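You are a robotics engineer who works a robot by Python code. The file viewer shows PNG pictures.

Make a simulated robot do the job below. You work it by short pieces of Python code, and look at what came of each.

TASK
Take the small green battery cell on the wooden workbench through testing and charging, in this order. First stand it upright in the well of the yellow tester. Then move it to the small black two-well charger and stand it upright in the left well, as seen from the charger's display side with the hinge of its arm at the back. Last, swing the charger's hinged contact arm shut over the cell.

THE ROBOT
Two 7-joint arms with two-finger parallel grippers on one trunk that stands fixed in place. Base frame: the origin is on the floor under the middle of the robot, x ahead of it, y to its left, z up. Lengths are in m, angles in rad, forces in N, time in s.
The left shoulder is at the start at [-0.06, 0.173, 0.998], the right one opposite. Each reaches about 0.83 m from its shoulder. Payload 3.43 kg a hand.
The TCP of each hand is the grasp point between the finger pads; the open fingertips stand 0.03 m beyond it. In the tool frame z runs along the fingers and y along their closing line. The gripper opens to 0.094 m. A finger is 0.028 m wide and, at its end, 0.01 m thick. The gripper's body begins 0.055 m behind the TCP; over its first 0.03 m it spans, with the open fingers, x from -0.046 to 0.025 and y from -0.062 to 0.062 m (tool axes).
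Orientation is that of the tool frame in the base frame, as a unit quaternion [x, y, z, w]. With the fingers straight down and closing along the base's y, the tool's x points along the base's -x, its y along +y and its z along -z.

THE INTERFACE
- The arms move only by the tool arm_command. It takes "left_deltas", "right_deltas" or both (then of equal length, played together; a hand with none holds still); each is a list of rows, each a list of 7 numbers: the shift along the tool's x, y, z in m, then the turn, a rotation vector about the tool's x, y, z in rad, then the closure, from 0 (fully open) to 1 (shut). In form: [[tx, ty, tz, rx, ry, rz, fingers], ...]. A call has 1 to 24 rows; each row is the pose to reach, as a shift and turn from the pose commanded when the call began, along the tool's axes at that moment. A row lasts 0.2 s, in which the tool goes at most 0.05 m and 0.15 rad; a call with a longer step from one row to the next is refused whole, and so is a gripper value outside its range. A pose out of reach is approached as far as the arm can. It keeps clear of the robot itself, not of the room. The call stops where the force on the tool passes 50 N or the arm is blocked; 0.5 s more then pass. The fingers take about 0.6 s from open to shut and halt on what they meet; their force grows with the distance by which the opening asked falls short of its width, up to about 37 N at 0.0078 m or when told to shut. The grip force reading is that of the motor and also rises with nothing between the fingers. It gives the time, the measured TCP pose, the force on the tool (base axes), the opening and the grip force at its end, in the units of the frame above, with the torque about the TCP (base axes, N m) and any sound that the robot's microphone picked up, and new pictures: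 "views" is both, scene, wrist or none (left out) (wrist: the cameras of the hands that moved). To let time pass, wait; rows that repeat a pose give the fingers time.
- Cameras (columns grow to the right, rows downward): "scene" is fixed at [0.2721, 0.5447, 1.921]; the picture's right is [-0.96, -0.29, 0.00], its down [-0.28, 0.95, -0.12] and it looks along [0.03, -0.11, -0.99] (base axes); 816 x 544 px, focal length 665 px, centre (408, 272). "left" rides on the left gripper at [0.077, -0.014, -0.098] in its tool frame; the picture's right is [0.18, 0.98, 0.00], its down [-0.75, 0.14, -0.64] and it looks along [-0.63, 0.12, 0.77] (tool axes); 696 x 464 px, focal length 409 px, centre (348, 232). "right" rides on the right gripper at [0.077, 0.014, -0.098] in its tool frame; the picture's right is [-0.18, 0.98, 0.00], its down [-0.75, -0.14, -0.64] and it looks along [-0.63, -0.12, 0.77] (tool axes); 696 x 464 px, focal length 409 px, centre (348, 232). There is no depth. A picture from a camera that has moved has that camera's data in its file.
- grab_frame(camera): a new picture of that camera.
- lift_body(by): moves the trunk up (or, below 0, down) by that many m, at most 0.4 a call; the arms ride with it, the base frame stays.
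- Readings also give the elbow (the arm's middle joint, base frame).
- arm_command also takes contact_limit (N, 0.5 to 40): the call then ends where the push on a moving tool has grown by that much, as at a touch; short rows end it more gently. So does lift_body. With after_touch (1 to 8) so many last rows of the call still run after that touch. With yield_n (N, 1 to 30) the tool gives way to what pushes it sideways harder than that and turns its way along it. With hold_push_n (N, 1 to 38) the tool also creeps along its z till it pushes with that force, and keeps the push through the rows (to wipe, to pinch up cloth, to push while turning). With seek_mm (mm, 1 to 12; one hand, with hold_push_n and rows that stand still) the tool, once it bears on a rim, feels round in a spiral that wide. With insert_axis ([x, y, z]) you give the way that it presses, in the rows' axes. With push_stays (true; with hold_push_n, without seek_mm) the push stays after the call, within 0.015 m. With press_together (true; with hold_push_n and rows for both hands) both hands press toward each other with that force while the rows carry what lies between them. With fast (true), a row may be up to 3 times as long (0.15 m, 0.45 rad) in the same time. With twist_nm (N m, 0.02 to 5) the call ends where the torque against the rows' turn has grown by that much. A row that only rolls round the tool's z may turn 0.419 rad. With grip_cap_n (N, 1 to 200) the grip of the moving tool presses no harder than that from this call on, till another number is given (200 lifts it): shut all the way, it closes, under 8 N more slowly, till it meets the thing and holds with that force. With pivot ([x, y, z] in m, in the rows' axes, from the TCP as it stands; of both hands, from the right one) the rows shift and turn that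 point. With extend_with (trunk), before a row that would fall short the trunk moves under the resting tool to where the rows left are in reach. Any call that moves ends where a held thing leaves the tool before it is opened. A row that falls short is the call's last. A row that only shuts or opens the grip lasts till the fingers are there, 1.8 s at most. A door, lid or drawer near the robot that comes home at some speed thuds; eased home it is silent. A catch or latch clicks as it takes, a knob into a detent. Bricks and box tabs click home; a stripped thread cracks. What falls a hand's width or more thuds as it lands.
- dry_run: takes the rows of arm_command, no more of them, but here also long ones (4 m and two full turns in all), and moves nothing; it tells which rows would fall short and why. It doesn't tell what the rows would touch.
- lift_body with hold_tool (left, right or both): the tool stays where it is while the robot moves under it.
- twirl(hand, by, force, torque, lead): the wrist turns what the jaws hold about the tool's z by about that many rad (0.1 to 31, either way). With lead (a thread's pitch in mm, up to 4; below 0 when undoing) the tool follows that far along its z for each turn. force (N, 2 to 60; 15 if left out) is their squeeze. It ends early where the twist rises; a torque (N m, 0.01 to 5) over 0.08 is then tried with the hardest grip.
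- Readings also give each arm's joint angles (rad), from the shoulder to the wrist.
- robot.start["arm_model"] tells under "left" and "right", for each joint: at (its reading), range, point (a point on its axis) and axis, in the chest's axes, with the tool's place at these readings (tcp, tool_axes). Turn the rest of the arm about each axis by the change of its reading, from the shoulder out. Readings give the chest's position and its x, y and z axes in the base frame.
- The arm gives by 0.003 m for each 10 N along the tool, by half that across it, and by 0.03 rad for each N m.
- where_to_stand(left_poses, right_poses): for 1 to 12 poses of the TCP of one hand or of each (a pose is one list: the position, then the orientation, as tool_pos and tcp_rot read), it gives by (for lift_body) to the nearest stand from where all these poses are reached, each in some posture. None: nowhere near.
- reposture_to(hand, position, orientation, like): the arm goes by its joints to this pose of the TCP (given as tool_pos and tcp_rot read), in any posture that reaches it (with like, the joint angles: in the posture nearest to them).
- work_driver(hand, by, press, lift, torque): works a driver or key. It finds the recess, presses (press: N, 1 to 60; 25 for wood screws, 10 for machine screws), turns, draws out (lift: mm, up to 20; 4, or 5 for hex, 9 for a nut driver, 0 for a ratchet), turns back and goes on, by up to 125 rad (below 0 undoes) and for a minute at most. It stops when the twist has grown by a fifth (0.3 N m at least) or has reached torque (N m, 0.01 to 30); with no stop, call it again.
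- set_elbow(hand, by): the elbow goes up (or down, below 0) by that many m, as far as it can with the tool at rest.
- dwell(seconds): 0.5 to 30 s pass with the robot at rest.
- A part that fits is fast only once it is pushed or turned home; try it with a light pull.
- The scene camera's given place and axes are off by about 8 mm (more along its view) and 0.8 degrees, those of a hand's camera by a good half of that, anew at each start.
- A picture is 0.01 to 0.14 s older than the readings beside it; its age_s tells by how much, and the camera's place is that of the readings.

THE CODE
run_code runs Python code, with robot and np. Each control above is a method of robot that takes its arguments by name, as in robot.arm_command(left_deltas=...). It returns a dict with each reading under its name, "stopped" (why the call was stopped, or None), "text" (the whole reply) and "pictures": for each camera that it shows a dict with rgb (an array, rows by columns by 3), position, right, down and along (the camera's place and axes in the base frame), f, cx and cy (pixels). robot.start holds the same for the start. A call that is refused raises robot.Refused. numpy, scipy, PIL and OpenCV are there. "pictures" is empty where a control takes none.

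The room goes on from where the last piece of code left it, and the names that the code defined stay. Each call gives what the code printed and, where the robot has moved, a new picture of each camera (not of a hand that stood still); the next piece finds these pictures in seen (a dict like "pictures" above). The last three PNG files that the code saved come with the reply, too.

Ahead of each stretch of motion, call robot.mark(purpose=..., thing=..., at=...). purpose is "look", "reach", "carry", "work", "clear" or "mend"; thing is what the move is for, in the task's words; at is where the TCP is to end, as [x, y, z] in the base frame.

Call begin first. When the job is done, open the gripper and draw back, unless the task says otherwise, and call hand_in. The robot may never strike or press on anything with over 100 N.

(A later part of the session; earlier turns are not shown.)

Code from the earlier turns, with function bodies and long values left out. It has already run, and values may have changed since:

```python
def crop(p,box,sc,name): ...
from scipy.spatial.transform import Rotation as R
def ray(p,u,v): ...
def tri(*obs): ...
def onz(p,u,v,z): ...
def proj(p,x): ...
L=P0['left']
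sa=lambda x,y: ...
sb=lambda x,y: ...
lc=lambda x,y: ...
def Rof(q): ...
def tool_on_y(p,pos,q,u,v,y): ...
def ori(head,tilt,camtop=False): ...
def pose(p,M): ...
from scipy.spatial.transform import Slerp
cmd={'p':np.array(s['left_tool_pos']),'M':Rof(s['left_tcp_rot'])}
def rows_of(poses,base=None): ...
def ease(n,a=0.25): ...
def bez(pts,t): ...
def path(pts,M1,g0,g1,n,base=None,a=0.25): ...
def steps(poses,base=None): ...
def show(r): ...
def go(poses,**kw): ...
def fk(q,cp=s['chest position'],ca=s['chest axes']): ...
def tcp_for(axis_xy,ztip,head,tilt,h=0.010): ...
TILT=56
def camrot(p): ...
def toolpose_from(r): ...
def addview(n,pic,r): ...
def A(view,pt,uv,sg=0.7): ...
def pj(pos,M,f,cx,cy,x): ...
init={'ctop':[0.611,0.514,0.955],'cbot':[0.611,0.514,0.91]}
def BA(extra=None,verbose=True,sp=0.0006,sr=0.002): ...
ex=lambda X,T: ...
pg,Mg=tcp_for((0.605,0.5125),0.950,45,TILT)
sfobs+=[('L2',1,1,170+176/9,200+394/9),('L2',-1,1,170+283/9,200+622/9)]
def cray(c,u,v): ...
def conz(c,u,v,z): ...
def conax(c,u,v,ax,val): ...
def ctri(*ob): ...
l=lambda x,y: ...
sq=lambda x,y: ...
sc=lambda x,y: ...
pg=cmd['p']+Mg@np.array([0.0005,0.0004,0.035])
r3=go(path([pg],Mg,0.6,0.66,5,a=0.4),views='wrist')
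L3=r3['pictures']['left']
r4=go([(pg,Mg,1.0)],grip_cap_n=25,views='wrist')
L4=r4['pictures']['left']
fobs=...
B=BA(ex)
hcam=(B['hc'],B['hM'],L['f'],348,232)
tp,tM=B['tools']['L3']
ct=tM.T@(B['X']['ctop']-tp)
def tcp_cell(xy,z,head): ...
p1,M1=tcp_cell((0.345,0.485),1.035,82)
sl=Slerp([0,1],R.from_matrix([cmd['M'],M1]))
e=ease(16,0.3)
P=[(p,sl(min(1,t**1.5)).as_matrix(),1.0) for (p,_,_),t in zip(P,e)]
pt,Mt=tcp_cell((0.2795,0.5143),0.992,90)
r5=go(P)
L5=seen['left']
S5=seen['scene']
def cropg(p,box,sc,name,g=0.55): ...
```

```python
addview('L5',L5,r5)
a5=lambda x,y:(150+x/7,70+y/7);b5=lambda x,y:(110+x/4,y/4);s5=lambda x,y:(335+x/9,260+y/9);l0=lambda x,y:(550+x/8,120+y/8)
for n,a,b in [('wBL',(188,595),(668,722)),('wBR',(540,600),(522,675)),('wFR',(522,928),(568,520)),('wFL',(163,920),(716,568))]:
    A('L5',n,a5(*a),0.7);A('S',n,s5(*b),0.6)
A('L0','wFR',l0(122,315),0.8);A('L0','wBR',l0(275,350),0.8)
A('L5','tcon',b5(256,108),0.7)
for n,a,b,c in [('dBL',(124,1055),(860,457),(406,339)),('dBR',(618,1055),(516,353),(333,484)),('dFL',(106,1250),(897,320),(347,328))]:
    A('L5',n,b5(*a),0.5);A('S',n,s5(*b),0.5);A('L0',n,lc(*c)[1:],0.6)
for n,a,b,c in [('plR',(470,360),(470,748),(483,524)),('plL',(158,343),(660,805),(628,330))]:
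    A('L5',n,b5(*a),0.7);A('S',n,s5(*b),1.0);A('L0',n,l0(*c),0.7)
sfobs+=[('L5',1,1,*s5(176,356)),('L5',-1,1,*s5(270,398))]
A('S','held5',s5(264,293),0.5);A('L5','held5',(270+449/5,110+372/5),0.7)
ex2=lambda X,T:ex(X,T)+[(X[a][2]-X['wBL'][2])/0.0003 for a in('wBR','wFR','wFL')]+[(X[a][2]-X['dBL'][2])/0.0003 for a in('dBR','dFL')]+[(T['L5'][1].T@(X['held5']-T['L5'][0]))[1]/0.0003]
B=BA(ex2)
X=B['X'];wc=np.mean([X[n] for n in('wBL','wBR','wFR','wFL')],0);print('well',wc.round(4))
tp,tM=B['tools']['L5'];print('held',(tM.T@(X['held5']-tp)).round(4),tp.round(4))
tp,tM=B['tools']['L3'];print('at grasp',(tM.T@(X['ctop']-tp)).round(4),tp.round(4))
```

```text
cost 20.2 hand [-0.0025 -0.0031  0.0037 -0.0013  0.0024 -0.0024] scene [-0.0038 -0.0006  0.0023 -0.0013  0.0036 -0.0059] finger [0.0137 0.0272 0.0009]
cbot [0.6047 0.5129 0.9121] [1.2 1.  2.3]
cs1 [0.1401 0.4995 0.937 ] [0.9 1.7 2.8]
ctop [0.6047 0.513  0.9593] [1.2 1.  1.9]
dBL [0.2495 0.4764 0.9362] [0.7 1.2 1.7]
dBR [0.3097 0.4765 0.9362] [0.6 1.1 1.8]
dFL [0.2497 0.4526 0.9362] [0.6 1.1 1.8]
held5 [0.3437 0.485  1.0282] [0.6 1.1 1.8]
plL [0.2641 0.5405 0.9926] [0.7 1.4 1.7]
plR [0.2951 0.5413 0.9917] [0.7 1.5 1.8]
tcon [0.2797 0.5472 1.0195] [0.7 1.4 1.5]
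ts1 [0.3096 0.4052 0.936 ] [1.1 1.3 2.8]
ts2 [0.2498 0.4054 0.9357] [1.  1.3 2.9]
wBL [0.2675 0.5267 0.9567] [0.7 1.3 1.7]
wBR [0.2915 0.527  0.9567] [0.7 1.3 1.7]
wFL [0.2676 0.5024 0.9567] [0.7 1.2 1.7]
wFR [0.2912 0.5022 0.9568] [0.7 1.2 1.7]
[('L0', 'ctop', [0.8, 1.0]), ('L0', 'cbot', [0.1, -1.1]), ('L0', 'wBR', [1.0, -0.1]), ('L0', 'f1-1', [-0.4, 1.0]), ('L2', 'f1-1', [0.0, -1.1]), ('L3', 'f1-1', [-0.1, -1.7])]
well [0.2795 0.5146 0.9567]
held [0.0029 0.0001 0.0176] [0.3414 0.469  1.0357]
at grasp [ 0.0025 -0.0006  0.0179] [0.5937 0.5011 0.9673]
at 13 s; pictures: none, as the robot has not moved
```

```python
ct=np.array([0.0028,0,0.0177])
ph,Mt=tcp_cell(wc[:2],1.019,90)
P=path([[ph[0]+0.01,ph[1]-0.015,1.036],[ph[0],ph[1],1.034],ph],Mt,1,1,8,a=0.35)
print(steps(P),ph)
r6=go(P)
```

```text
(np.float64(0.0196), 0.0269) [0.27945516 0.49833042 1.019     ]
{'stopped': None, 'time': 15.4, 'left_tool_pos': [0.2784, 0.4979, 1.0191], 'left_tcp_rot': [0.625, 0.623, 0.333, -0.331], 'left_force': [0.1, 0.4, -0.5], 'left_ft_torque': [-0.01, 0.01, 0.02], 'left_opening': 0.0131, 'left_gripper_force': 22.2, 'left_joint angles': [1.07, 0.021, 0.824, 2.0, -1.501, 1.178, -1.042], 'left_elbow': [0.0195, 0.2958, 1.2832], "left joints allow a turn about the tool's z of": [1.92, -4.014], 'chest position': [-0.0897, 0.0003, 1.0021]}
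err mm [-1.1 -0.4  0.1] rot [ 0.0005 -0.0012 -0.0038]
at 15 s; pictures: scene, left
```

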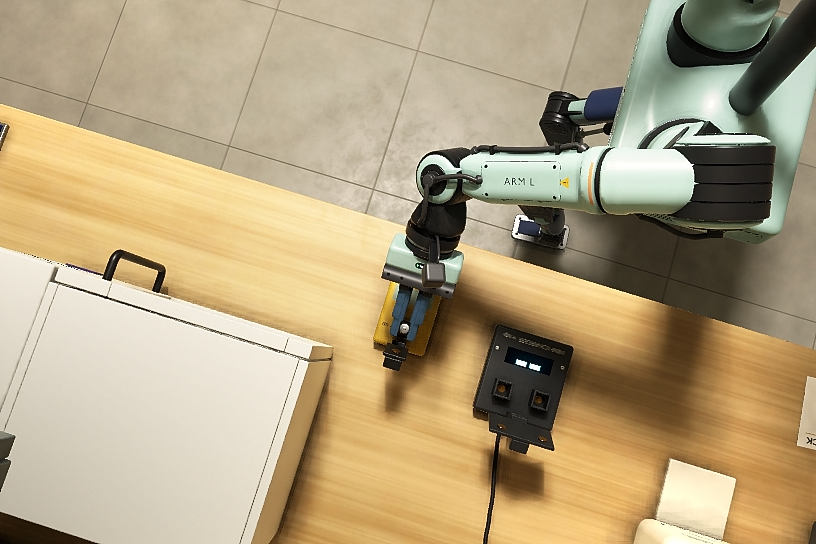

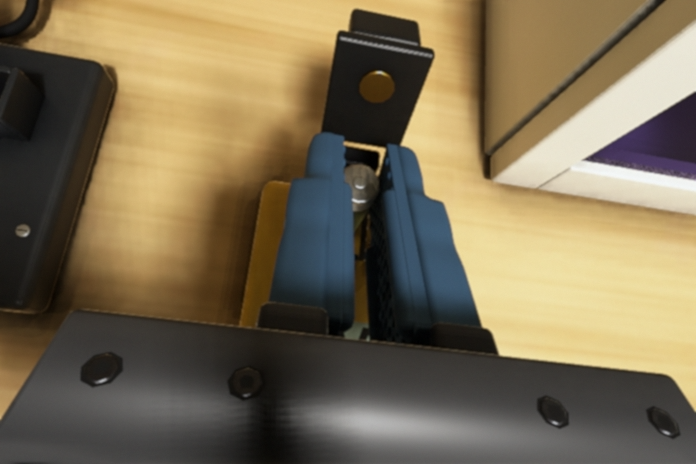

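```python
L6=seen['left'];S6=seen['scene']
cropg(L6,(300,0,460,290),4,'a.png',0.7)
crop(S6,(365,290,445,380),11,'b.png')
cropg(L6,(0,30,130,320),4,'c.png',0.7)
```

```text
at 15 s; pictures: a.png, b.png, c.png
```

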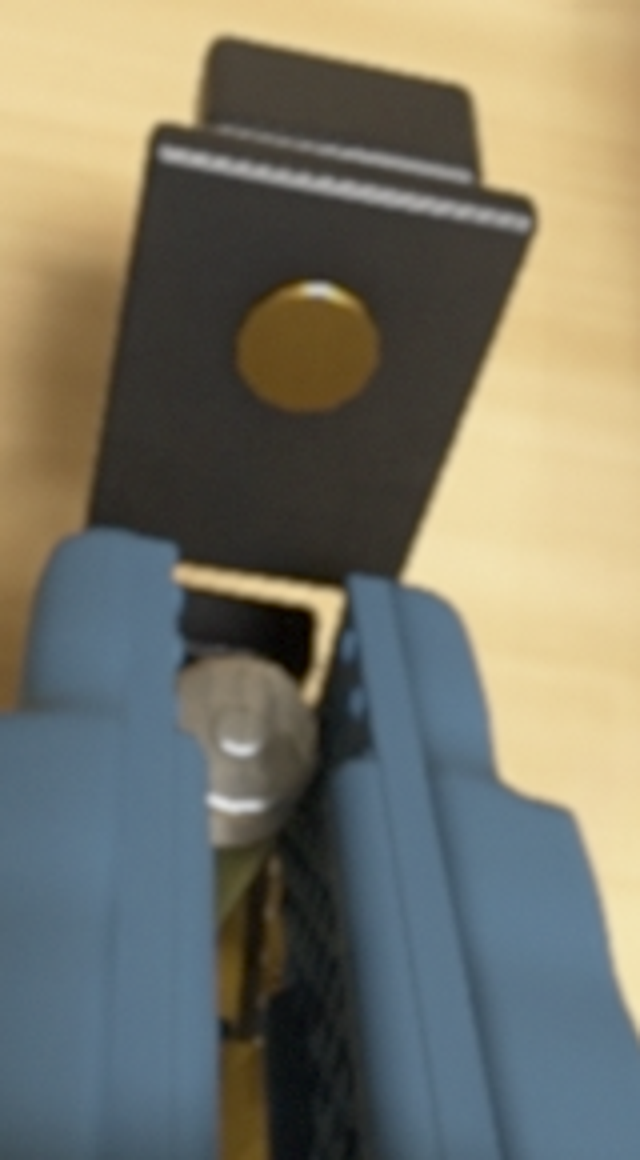

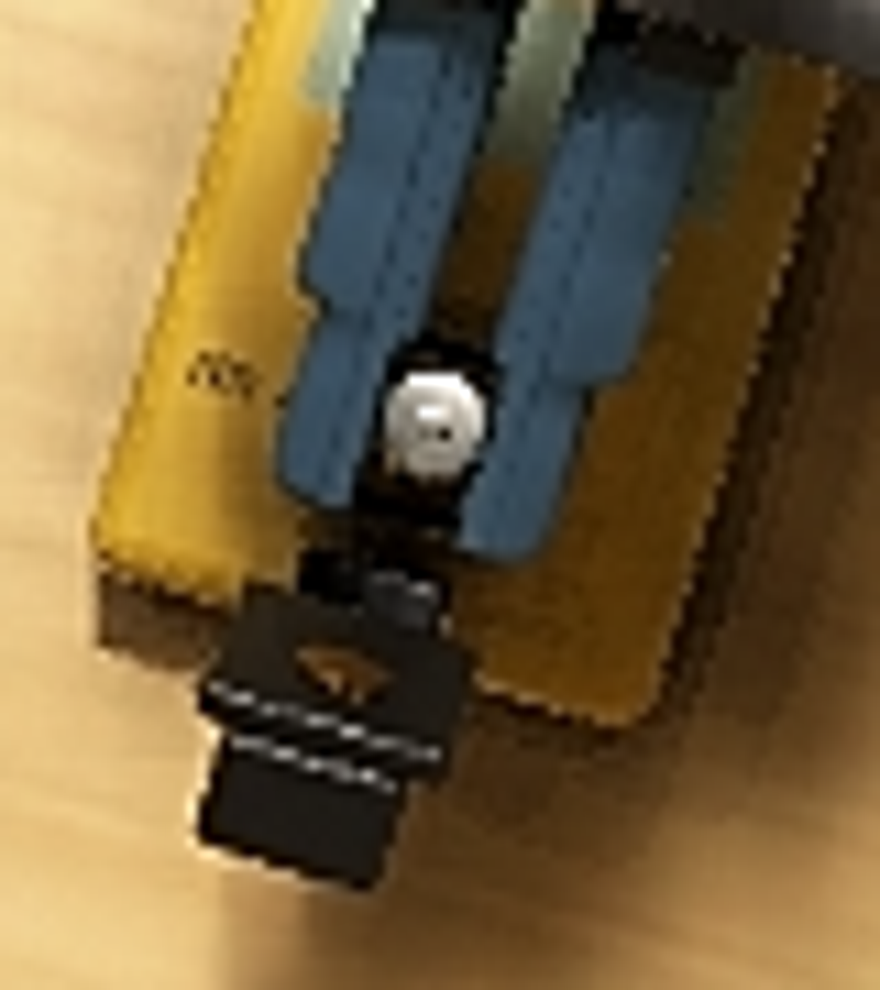

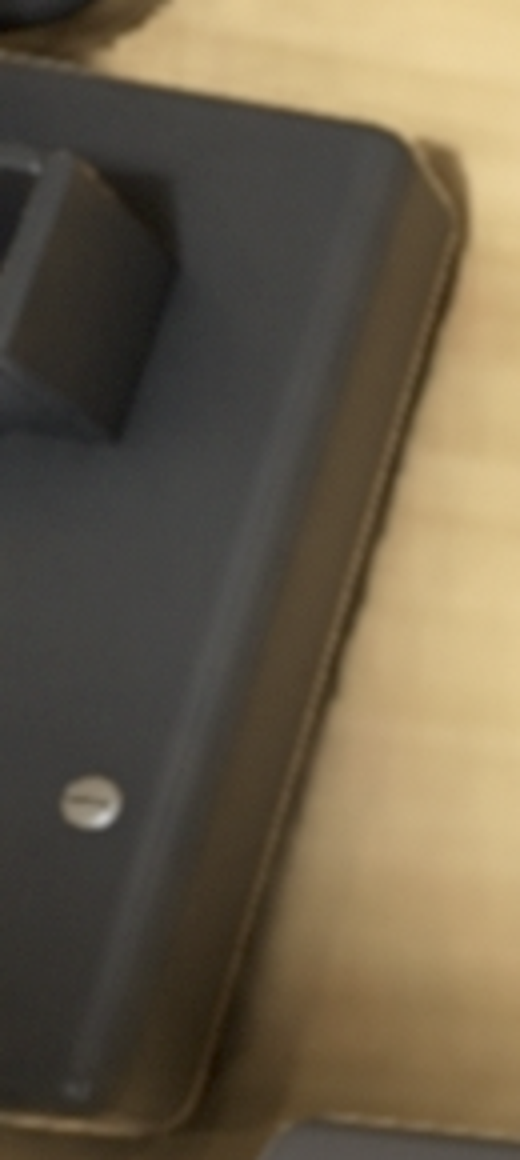

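```python
addview('L6',L6,r6)
A('L6','tcon',(300+308/4,347/4),0.5);A('L6','cs1',(91/4,30+803/4),0.5);A('L6','wFR',(300+256/4,1036/4),1.5)
A('S','held6',(365+435/11,290+423/11),0.5);A('L6','held6',(270+449/5,110+372/5),0.7)
loc=lambda X,T,n,v:T[v][1].T@(X[n]-T[v][0])
ex3=lambda X,T:ex2(X,T)+list((loc(X,T,'held6','L6')-loc(X,T,'held5','L5'))/0.0002)
init['held6']=[0.279,0.514,1.011]
B=BA(ex3);X=B['X'];wc=np.mean([X[n] for n in('wBL','wBR','wFR','wFL')],0)
print('well',wc.round(4),'cell-well',(X['held6']-wc).round(4),loc(X,B['tools'],'held6','L6').round(4))
```

```text
cost 22.1 hand [-0.0024 -0.0031  0.0041 -0.0018  0.0024 -0.0031] scene [-0.0039 -0.0009  0.0023 -0.0012  0.0033 -0.0074] finger [0.0137 0.0275 0.0009]
cbot [0.605  0.5132 0.9116] [1.2 1.  2.3]
cs1 [0.14   0.4988 0.9377] [0.8 1.3 1.8]
ctop [0.605  0.5132 0.9589] [1.2 1.  1.9]
dBL [0.2496 0.4761 0.9358] [0.5 1.1 1.6]
dBR [0.3098 0.4763 0.9359] [0.5 1.1 1.6]
dFL [0.2498 0.4523 0.9358] [0.5 1.1 1.6]
held5 [0.3437 0.485  1.0276] [0.5 1.1 1.6]
held6 [0.2782 0.5145 1.0116] [0.5 1.1 1.5]
plL [0.2641 0.5402 0.9921] [0.6 1.3 1.6]
plR [0.2951 0.541  0.9913] [0.6 1.4 1.7]
tcon [0.2796 0.5469 1.0189] [0.5 1.3 1.4]
ts1 [0.3097 0.405  0.9357] [1.  1.2 2.7]
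ts2 [0.25   0.4051 0.9355] [0.9 1.3 2.8]
wBL [0.2675 0.5264 0.9564] [0.6 1.2 1.6]
wBR [0.2915 0.5267 0.9564] [0.6 1.2 1.6]
wFL [0.2677 0.5021 0.9564] [0.6 1.2 1.6]
wFR [0.2913 0.5021 0.9564] [0.5 1.1 1.6]
[('L0', 'ctop', [0.9, 1.0]), ('L0', 'cbot', [0.2, -1.1]), ('L0', 'wBR', [1.0, -0.1]), ('L0', 'dBR', [-1.0, -0.3]), ('L6', 'wFR', [-0.7, 1.1]), ('L0', 'f1-1', [-0.5, 1.1]), ('L2', 'f1-1', [-0.0, -1.1]), ('L3', 'f1-1', [-0.1, -1.6])]
well [0.2795 0.5143 0.9564] cell-well [-0.0013  0.0002  0.0552] [0.0028 0.0001 0.018 ]
at 15 s; pictures: none, as the robot has not moved
```

```python
p0=cmd['p'].copy();xy=p0[:2]+[0.001,-0.0001]
zs=[1.015,1.011,1.007,1.003,0.9995,0.997,0.995,0.9935,0.992,0.9908,0.9896]
P=[(np.array([xy[0],xy[1],z]),Mt,1.0) for z in zs]
r7=go(P,contact_limit=3)
```

```text
time: 18.4
left_tool_pos: [0.2788, 0.4974, 0.9914]
left_tcp_rot: [0.625, 0.623, 0.333, -0.331]
left_force: [-0.6, 0.5, 0.3]
left_ft_torque: [0.05, -0.02, -0.01]
left_opening: 0.0131
left_gripper_force: 21.3
left_joint angles: [1.049, 0.093, 0.815, 2.033, -1.578, 1.208, -0.951]
left_elbow: [0.0317, 0.3145, 1.2722]
right_tool_pos: [0.2957, 0.0157, 1.1495]
right_tcp_rot: [0.0, 1.0, 0.0, -0.001]
right_force: [-0.9, -0.3, 0.2]
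right_ft_torque: [-0.01, -0.01, 0.0]
right_opening: 0.0939
right_gripper_force: 0.0
right_joint angles: [-0.885, 0.326, -0.103, 1.292, -0.319, 1.663, 0.75]
right_elbow: [0.0751, -0.1767, 1.2902]
left joints allow a turn about the tool's z of: [1.92, -3.84]
trunk travel left (down, up): [-0.275, 0.06]
chest position: [-0.0897, 0.0002, 1.0021]
chest axes: [[0.9891, 0.0, -0.147], [0.0, 1.0, 0.0001], [0.147, -0.0001, 0.9891]]
stopped in row 11 (left hand): the force on the 
err mm [-1.7 -0.8  1.8] rot [ 0.0005 -0.0012 -0.0038]
at 18 s; pictures: scene, left
```

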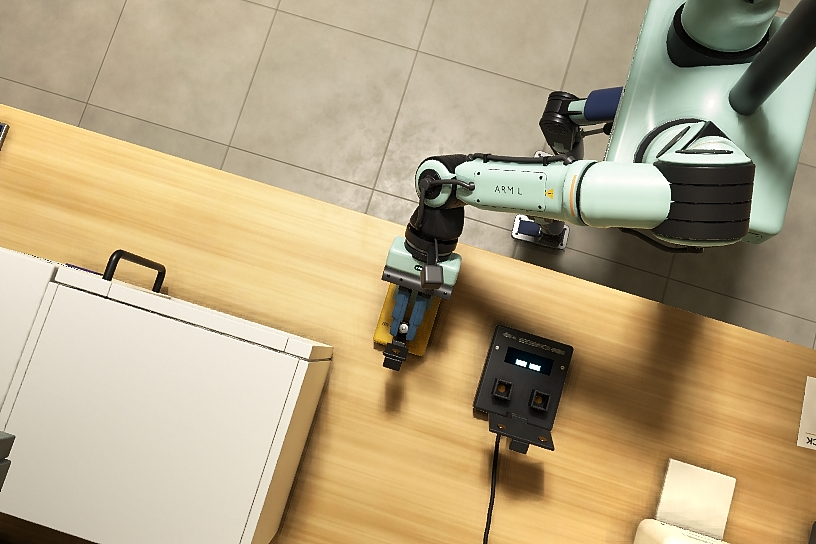

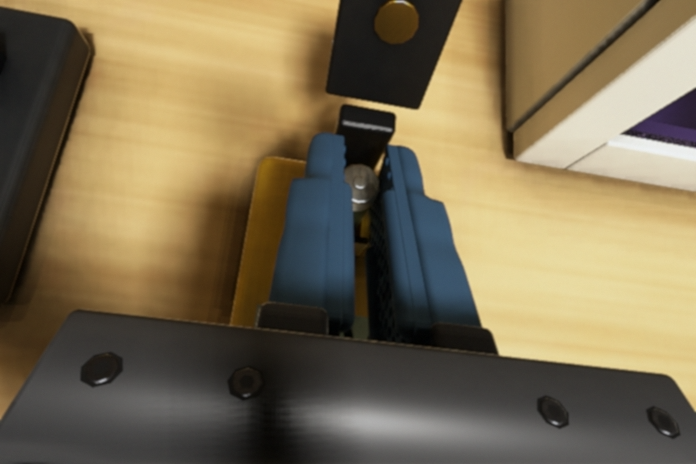

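```python
print(r7['stopped'])
robot.mark(purpose='clear',thing='green battery cell standing in the yellow tester',at=[float(a) for a in cmd['p']])
r8=go([(cmd['p'].copy(),cmd['M'],0.58)])
r8=robot.dwell(seconds=1.5);show(r8)
```

```text
stopped in row 11 (left hand): the force on the tool changed by as much as was asked; the commanded pose now lies on the row's line, as far along as the tool got
{'stopped': None, 'time': 18.9, 'left_tool_pos': [0.2788, 0.4974, 0.9913], 'left_tcp_rot': [0.625, 0.623, 0.333, -0.331], 'left_force': [0.3, -0.3, 0.4], 'left_mean force': [0.22, -0.03, -0.08], 'left_ft_torque': [0.03, 0.01, -0.01], 'left_opening': 0.04, 'left_gripper_force': 0.1, 'left_joint angles': [1.049, 0.093, 0.815, 2.033, -1.576, 1.208, -0.951], 'left_elbow': [0.0317, 0.3145, 1.2722], "left joints allow a turn about the tool's z of": [1.92, -3.84], 'chest position': [-0.0897, 0.0003, 1.0021]}
err mm [ 0.   0.  -0.1] rot [0. 0. 0.]
{'stopped': None, 'time': 20.4, 'left_tool_pos': [0.2788, 0.4974, 0.9914], 'left_tcp_rot': [0.625, 0.623, 0.333, -0.331], 'left_force': [-0.4, 0.7, -0.1], 'left_mean force': [0.23, 0.04, -0.1], 'left_ft_torque': [0.02, 0.0, -0.01], 'left_opening': 0.04, 'left_gripper_force': 0.0, 'left_joint angles': [1.049, 0.093, 0.815, 2.033, -1.576, 1.208, -0.951], 'left_elbow': [0.0317, 0.3145, 1.2722], 'chest position': [-0.0897, 0.0003, 1.0021]}
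at 20 s; pictures: scene, left
```

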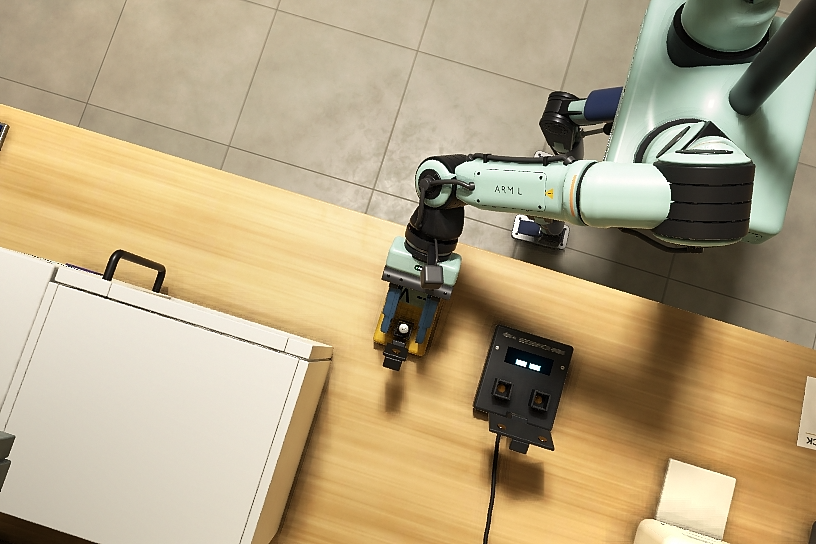

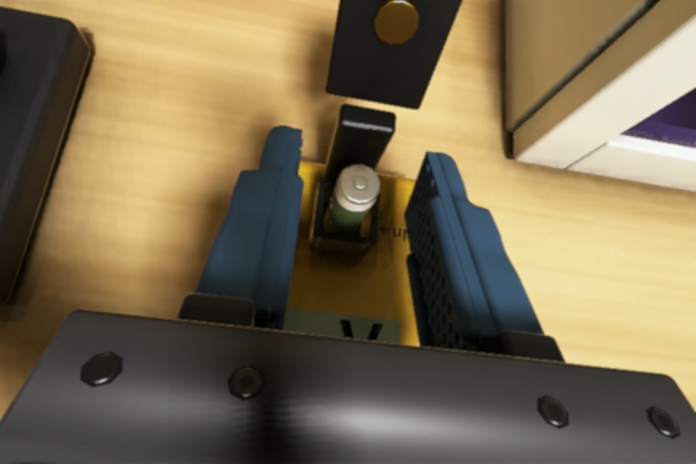

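```python
L8=seen['left'];S8=seen['scene']
cropg(L8,(270,110,470,270),5,'a.png',0.8)
crop(S8,(365,275,445,380),9,'b.png')
cS=B['cams']['S']
sc=lambda x,y:(cS,480+x/10,365+y/10)
for z in (0.958,):
    cw=np.array([conz(*sc(x,y),z) for x,y in [(555,245),(712,292),(672,465),(508,415)]]);print(cw,cw.mean(0))
for hd in (90,93,96,100):
    pa,Ma=tcp_cell((0.13,0.505),1.04,hd);pb,Mb=tcp_cell((0.0615,0.553),1.025,hd);pc,Mc=tcp_cell((0.0615,0.553),0.992,hd)
    print(hd,robot.dry_run(left_deltas=rows_of([(cmd['p']+[0,0,0.04],Mt,1),(pa,Ma,1),(pb,Mb,1),(pc,Mc,1)]))['text'])
```

```text
[[0.0737 0.5414 0.958 ]
 [0.0504 0.5413 0.958 ]
 [0.0494 0.5664 0.958 ]
 [0.0737 0.5665 0.958 ]] [0.0618 0.5539 0.958 ]
90 every row is in reach
93 every row is in reach
96 every row is in reach
100 every row is in reach
at 20 s; pictures: scene, a.png, b.png
```

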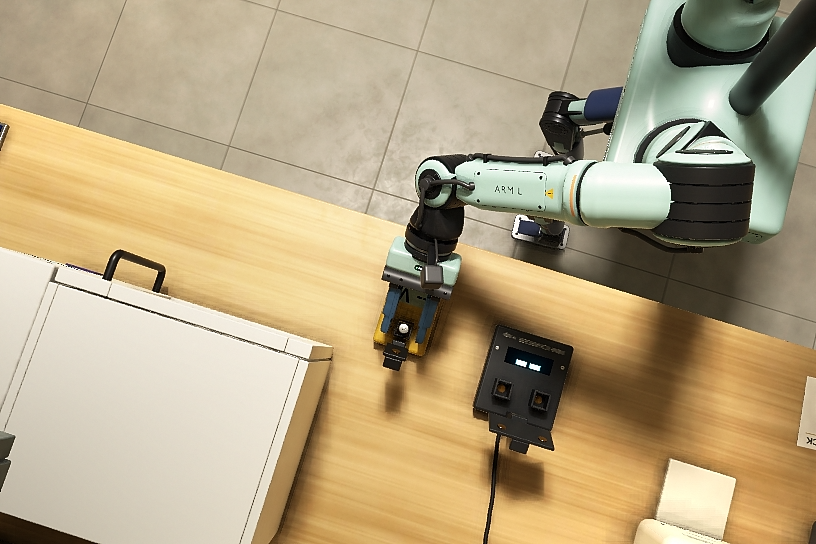

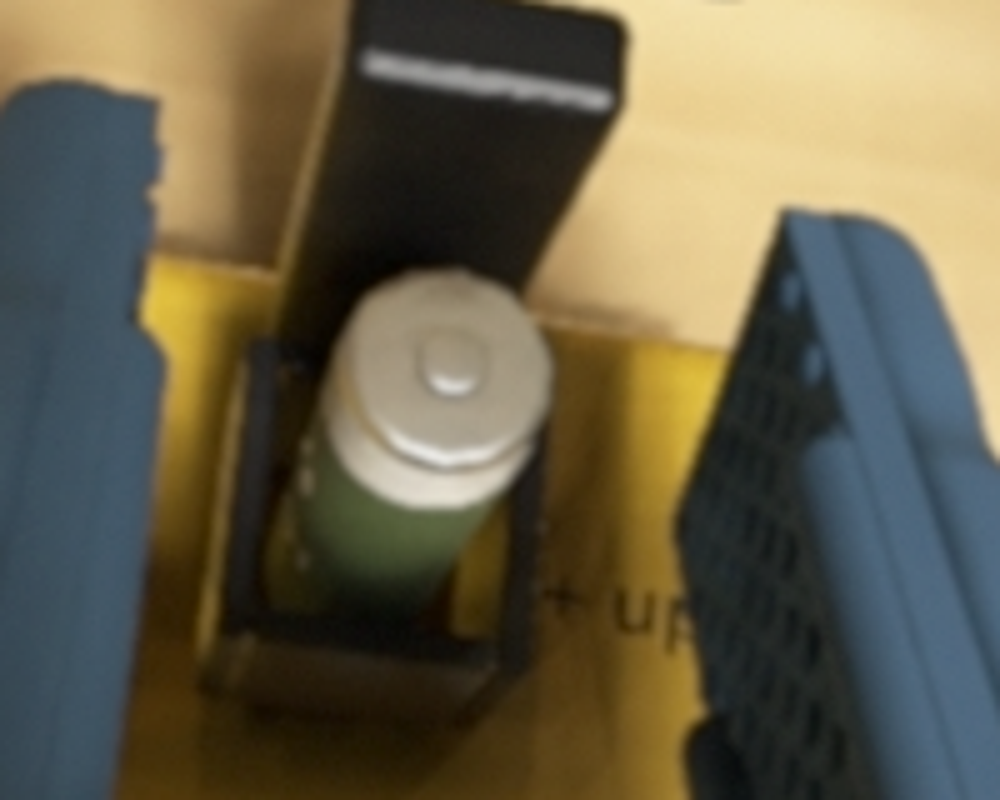

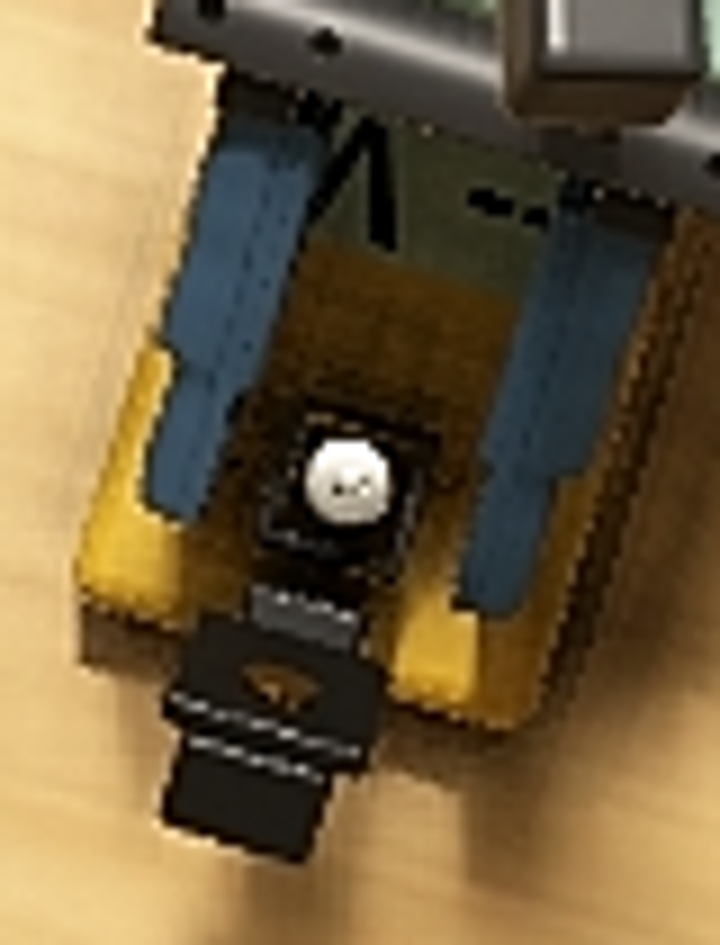

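```python
robot.mark(purpose='reach',thing='green battery cell in the yellow tester',at=[float(a) for a in cmd['p']])
r9=go([(cmd['p'].copy(),cmd['M'],1.0)],grip_cap_n=25,views='wrist')
assert 0.011<r9['left_opening']<0.016
HD=95
pc,Mc=tcp_cell((0.0618,0.5539),0.993,HD)
pa,Ma=tcp_cell((0.125,0.525),1.045,HD)
p0=cmd['p'].copy()
def along(dense,n,a=0.25):
    dense=np.array(dense);c=np.r_[0,np.cumsum(np.linalg.norm(np.diff(dense,axis=0),axis=1))]
    return [np.array([np.interp(t*c[-1],c,dense[:,k]) for k in range(3)]) for t in ease(n,a)]
up=p0+[0,0,0.028]
dense=[p0+(up-p0)*t for t in np.linspace(0,1,20)]+[bez([up,up+[0,0,0.03],[0.22,0.495,1.047],pa],t) for t in np.linspace(0,1,100)[1:]]
pts=along(dense,14,0.42)
sl=Slerp([0,1],R.from_matrix([cmd['M'],Ma]))
P=[(p,sl(np.clip((p0[0]-p[0])/(p0[0]-pa[0]),0,1)).as_matrix(),1.0) for p in pts]
print(np.array(pts).round(4),steps(P))
robot.mark(purpose='carry',thing='green battery cell to the left well of the black charger',at=[float(a) for a in pc])
r10=go(P)
```

```text
{'stopped': None, 'time': 21.9, 'left_tool_pos': [0.28, 0.4975, 0.9921], 'left_tcp_rot': [0.625, 0.623, 0.333, -0.331], 'left_force': [0.6, -0.3, 0.8], 'left_mean force': [-0.02, -0.3, 0.11], 'left_ft_torque': [0.0, 0.01, -0.03], 'left_opening': 0.0131, 'left_gripper_force': 23.9, 'left_joint angles': [1.047, 0.094, 0.813, 2.03, -1.578, 1.21, -0.953], 'left_elbow': [0.0302, 0.315, 1.2737], "left joints allow a turn about the tool's z of": [1.92, -3.84], 'chest position': [-0.0897, 0.0003, 1.0021]}
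err mm [1.2 0.1 0.7] rot [0. 0. 0.]
[[0.2788 0.4974 0.9934]
 [0.2788 0.4974 0.9995]
 [0.2788 0.4974 1.0096]
 [0.2783 0.4974 1.0238]
 [0.2668 0.4972 1.037 ]
 [0.2456 0.4976 1.0432]
 [0.222  0.4987 1.0454]
 [0.1984 0.5004 1.046 ]
 [0.1763 0.5025 1.046 ]
 [0.1583 0.5045 1.0457]
 [0.1443 0.5063 1.0454]
 [0.1343 0.5077 1.0452]
 [0.1284 0.5085 1.045 ]
 [0.1264 0.5088 1.045 ]] (np.float64(0.0237), 0.0141)
{'stopped': None, 'time': 25.0, 'left_tool_pos': [0.1266, 0.507, 1.0448], 'left_tcp_rot': [0.596, 0.651, 0.316, -0.348], 'left_force': [0.2, 0.3, 0.2], 'left_ft_torque': [-0.01, 0.02, 0.01], 'left_opening': 0.0131, 'left_gripper_force': 23.9, 'left_joint angles': [1.112, -0.461, 0.447, 2.347, -1.368, 0.756, -1.154], 'left_elbow': [-0.0471, 0.1739, 1.3234], "left joints allow a turn about the tool's z of": [1.745, -6.283], 'chest position': [-0.0894, -0.0, 1.0015]}
err mm [ 0.2 -1.8 -0.2] rot [0.001  0.0035 0.0027]
at 25 s; pictures: scene, left
```

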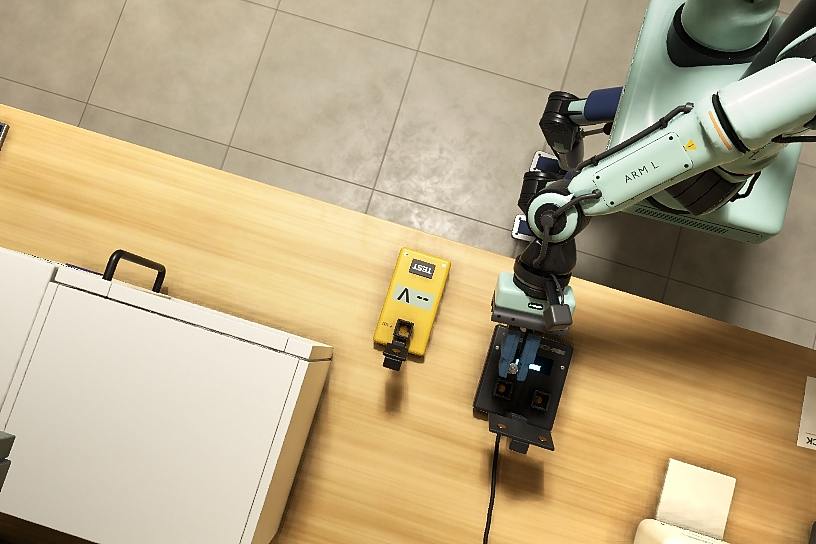

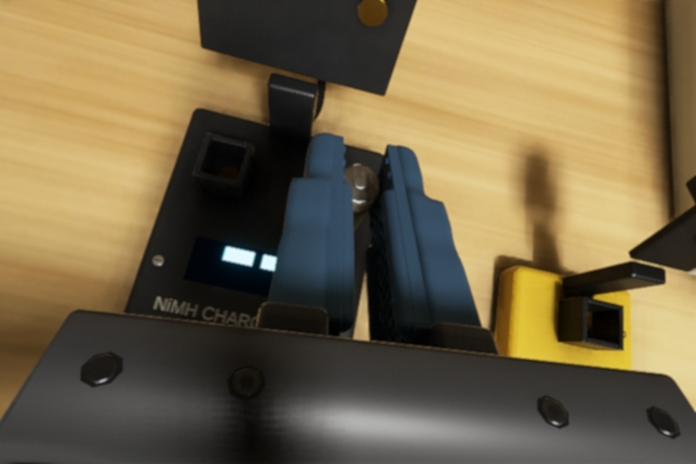

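```python
L10=seen['left'];S10=seen['scene']
cropg(L10,(140,100,280,280),6,'a.png',0.5)
cropg(L10,(180,0,430,220),4,'b.png',0.6)
cropg(S10,(480,340,580,460),9,'c.png',0.7)
```

```text
at 25 s; pictures: a.png, b.png, c.png
```

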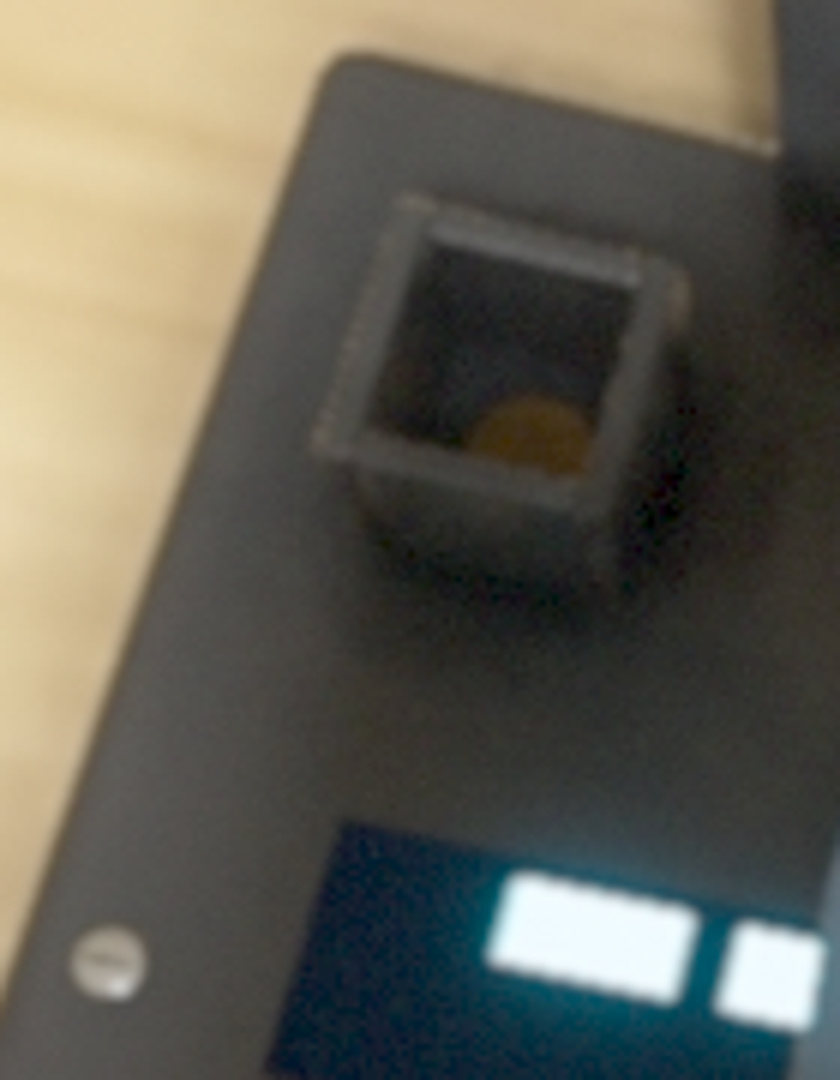

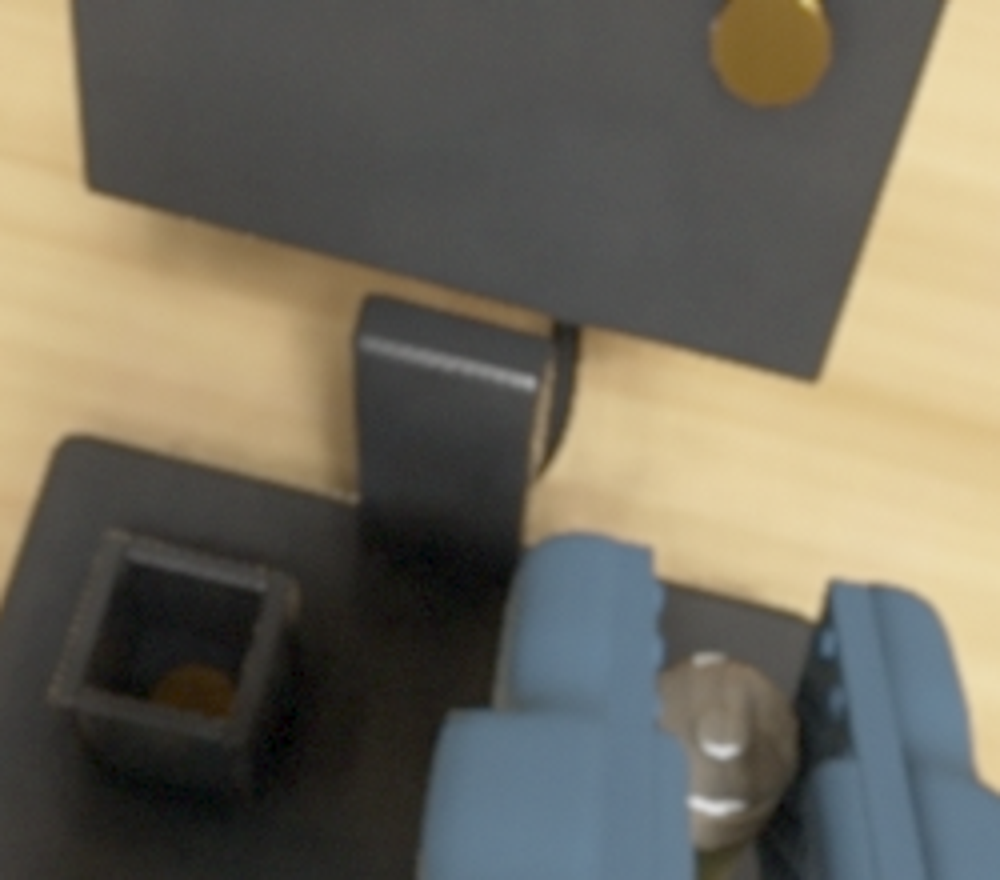

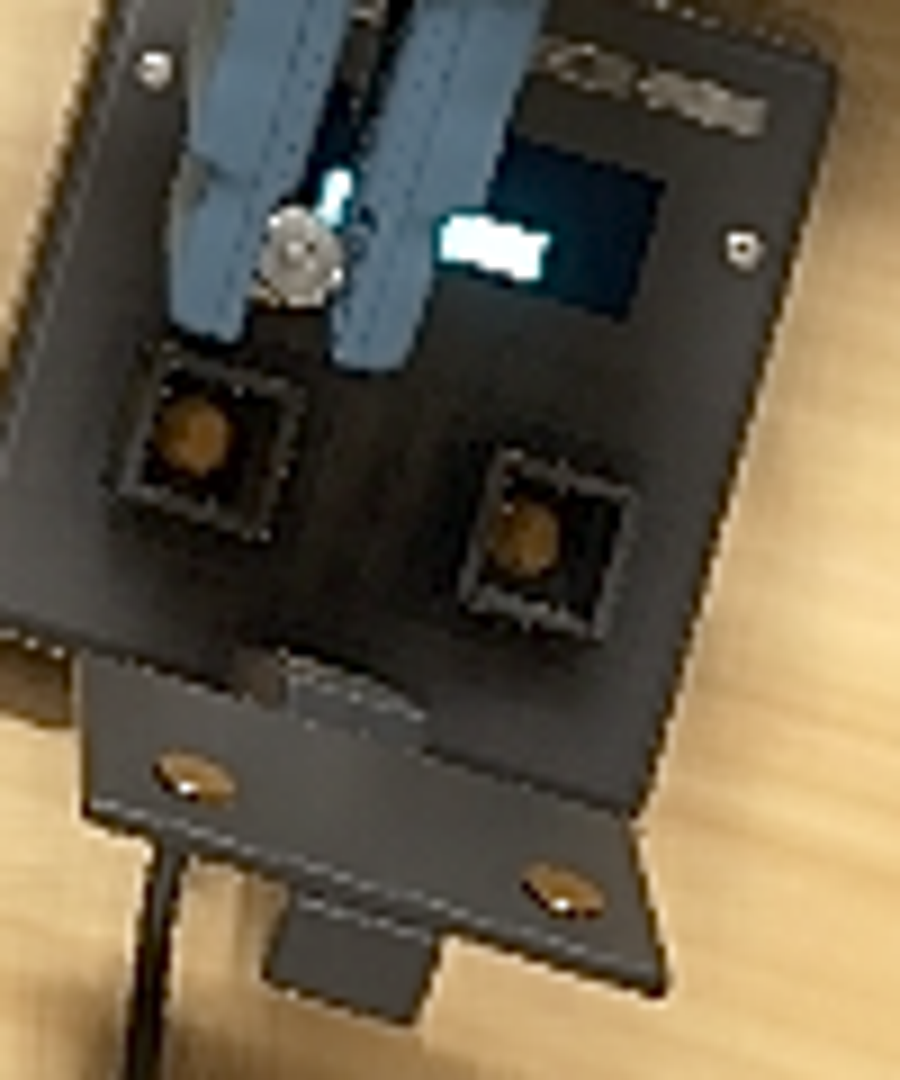

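```python
addview('L10',L10,r10)
a10=lambda x,y:(140+x/6,100+y/6);b10=lambda x,y:(180+x/4,y/4);s10=lambda x,y:(480+x/9,340+y/9)
for n,a,b in [('cBL',(403,192),(672,465)),('cBR',(672,265),(508,415)),('cFR',(598,520),(555,245)),('cFL',(310,455),(712,292))]:
    A('L10',n,a10(*a),0.9);A('S',n,sc(*b)[1:],0.7)
A('L10','cs2',a10(109,963),0.5);A('S','cs2',s10(743,248),0.5)
A('L10','cconR',b10(771,44),0.6);A('S','cconR',s10(194,778),0.6)
A('L10','cplR',b10(818,382),0.6);A('S','cplR',s10(82,648),1.0)
A('L10','cplL',b10(87,188),0.6);A('S','cplL',s10(630,818),1.0)
A('L10','cpoR',b10(540,385),0.7);A('S','cpoR',s10(285,655),1.0)
A('L10','cpoL',b10(358,343),0.7);A('S','cpoL',s10(428,712),1.0)
A('S','held10',s10(298,256),0.5);A('L10','held10',b10(719,744),0.7)
init['held10']=[0.125,0.524,1.037]
ex4=lambda X,T:ex3(X,T)+[(X[a][2]-X['cBL'][2])/0.0003 for a in('cBR','cFR','cFL')]+[(X['cs1'][2]-X['cs2'][2])/0.0003,(X['cplR'][2]-X['cplL'][2])/0.0003,(X['cpoR'][2]-X['cpoL'][2])/0.0003]+list((loc(X,T,'held10','L10')-loc(X,T,'held5','L5'))/0.0005)
B=BA(ex4);X=B['X'];cwc=np.mean([X[n] for n in('cBL','cBR','cFR','cFL')],0)
print('well',cwc.round(4),'held',loc(X,B['tools'],'held10','L10').round(4),B['tools']['L10'][0].round(4))
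```

```text
cost 25.6 hand [-0.0024 -0.0031  0.0041 -0.0021  0.0023 -0.0032] scene [-0.0037 -0.0021  0.0032 -0.0024  0.0033 -0.0089] finger [0.0137 0.0276 0.0009]
cBL [0.0495 0.5661 0.959 ] [0.9 1.6 2.3]
cBR [0.0733 0.5657 0.959 ] [0.8 1.5 2.3]
cFL [0.0494 0.5406 0.959 ] [0.9 1.4 2.3]
cFR [0.0735 0.541  0.959 ] [0.8 1.4 2.3]
cbot [0.6051 0.5134 0.9112] [1.2 1.  2.2]
cconR [0.1174 0.6005 1.0296] [0.6 1.6 1.5]
cplL [0.0468 0.589  0.9951] [0.9 1.7 2. ]
cplR [0.1328 0.5893 0.9951] [0.6 1.7 2. ]
cpoL [0.0795 0.5819 0.9901] [0.8 1.7 2.2]
cpoR [0.1011 0.5825 0.9901] [0.7 1.7 2.2]
cs1 [0.1399 0.4987 0.9376] [0.7 1.2 1.8]
cs2 [0.0401 0.4986 0.9376] [0.8 1.3 1.8]
ctop [0.6052 0.5134 0.9586] [1.2 1.  1.9]
dBL [0.2495 0.4759 0.9359] [0.5 1.1 1.6]
dBR [0.3097 0.4761 0.936 ] [0.5 1.  1.6]
dFL [0.2497 0.4522 0.9359] [0.5 1.  1.6]
held10 [0.1254 0.5231 1.0368] [0.5 1.2 1.5]
held5 [0.3436 0.4848 1.0276] [0.5 1.  1.5]
held6 [0.2781 0.5143 1.0116] [0.5 1.1 1.5]
plL [0.264  0.5401 0.9922] [0.5 1.3 1.6]
plR [0.295  0.5409 0.9913] [0.5 1.3 1.7]
tcon [0.2795 0.5467 1.019 ] [0.4 1.2 1.3]
ts1 [0.3097 0.4048 0.9357] [1.  1.2 2.7]
ts2 [0.2499 0.4049 0.9357] [0.9 1.2 2.7]
wBL [0.2674 0.5262 0.9564] [0.5 1.2 1.5]
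wBR [0.2914 0.5266 0.9564] [0.5 1.2 1.6]
wFL [0.2676 0.5019 0.9564] [0.5 1.1 1.6]
wFR [0.2912 0.5019 0.9564] [0.5 1.1 1.6]
[('L0', 'ctop', [0.9, 1.0]), ('L0', 'cbot', [0.2, -1.2]), ('S', 'wFR', [0.2, 1.0]), ('L0', 'wBR', [1.0, -0.1]), ('L0', 'dBR', [-1.0, -0.3]), ('L6', 'wFR', [-0.8, 1.2]), ('S', 'cpoR', [0.8, 1.3]), ('L0', 'f1-1', [-0.5, 1.1]), ('L2', 'f1-1', [-0.0, -1.1]), ('L3', 'f1-1', [-0.1, -1.6])]
well [0.0614 0.5534 0.959 ] held [0.0025 0.0001 0.0178] [0.1267 0.507  1.0447]
at 25 s; pictures: none, as the robot has not moved
```

```python
ph,Mc=tcp_cell((0.0614,0.5535),1.021,HD)
P=path([[ph[0]+0.01,ph[1]-0.012,1.043],[ph[0],ph[1],1.036],ph],Mc,1,1,8,a=0.35)
print(steps(P),ph,robot.dry_run(left_deltas=rows_of(P))['text'])
r11=go(P)
L11=r11['pictures'].get('left')
```

```text
(np.float64(0.0199), 0.0) [0.06281538 0.53732209 1.021     ] every row is in reach
{'stopped': None, 'time': 26.9, 'left_tool_pos': [0.0638, 0.5364, 1.0212], 'left_tcp_rot': [0.596, 0.65, 0.317, -0.347], 'left_force': [0.3, 0.0, -0.4], 'left_ft_torque': [-0.02, 0.0, 0.01], 'left_opening': 0.0131, 'left_gripper_force': 23.9, 'left_joint angles': [1.19, -0.485, 0.246, 2.461, -1.665, 0.536, -1.0], 'left_elbow': [-0.0479, 0.17, 1.3234], "left joints allow a turn about the tool's z of": [1.92, -4.014], 'chest position': [-0.0886, -0.0003, 1.0013]}
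err mm [ 1.  -0.9  0.2] rot [0.0018 0.0017 0.0002]
at 27 s; pictures: scene, left
```

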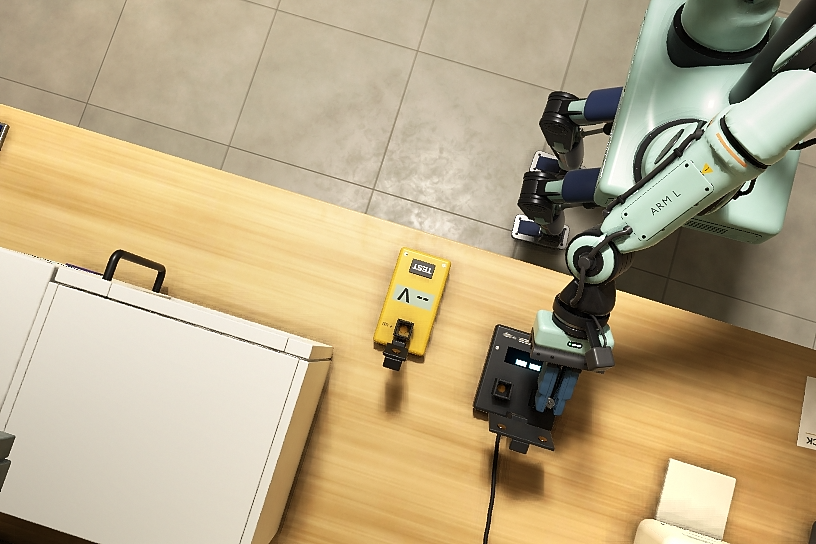

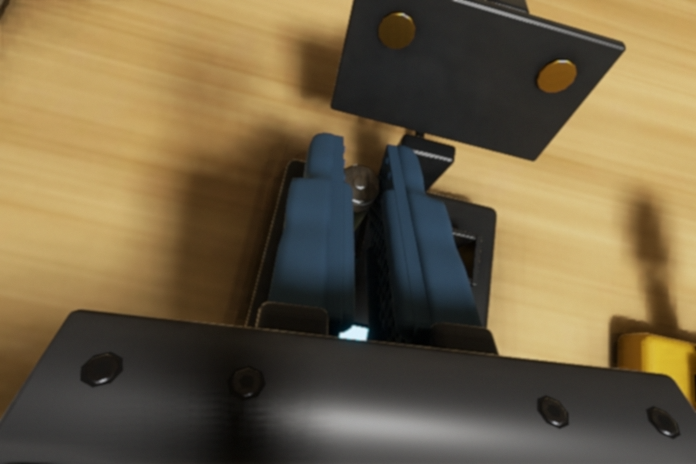

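```python
L11=seen['left'];S11=seen['scene']
cropg(L11,(320,0,640,200),4,'a.png',0.6)
cropg(S11,(480,360,580,460),9,'b.png',0.7)
cropg(L11,(300,140,420,320),5,'c.png',0.45)
```

```text
at 27 s; pictures: a.png, b.png, c.png
```

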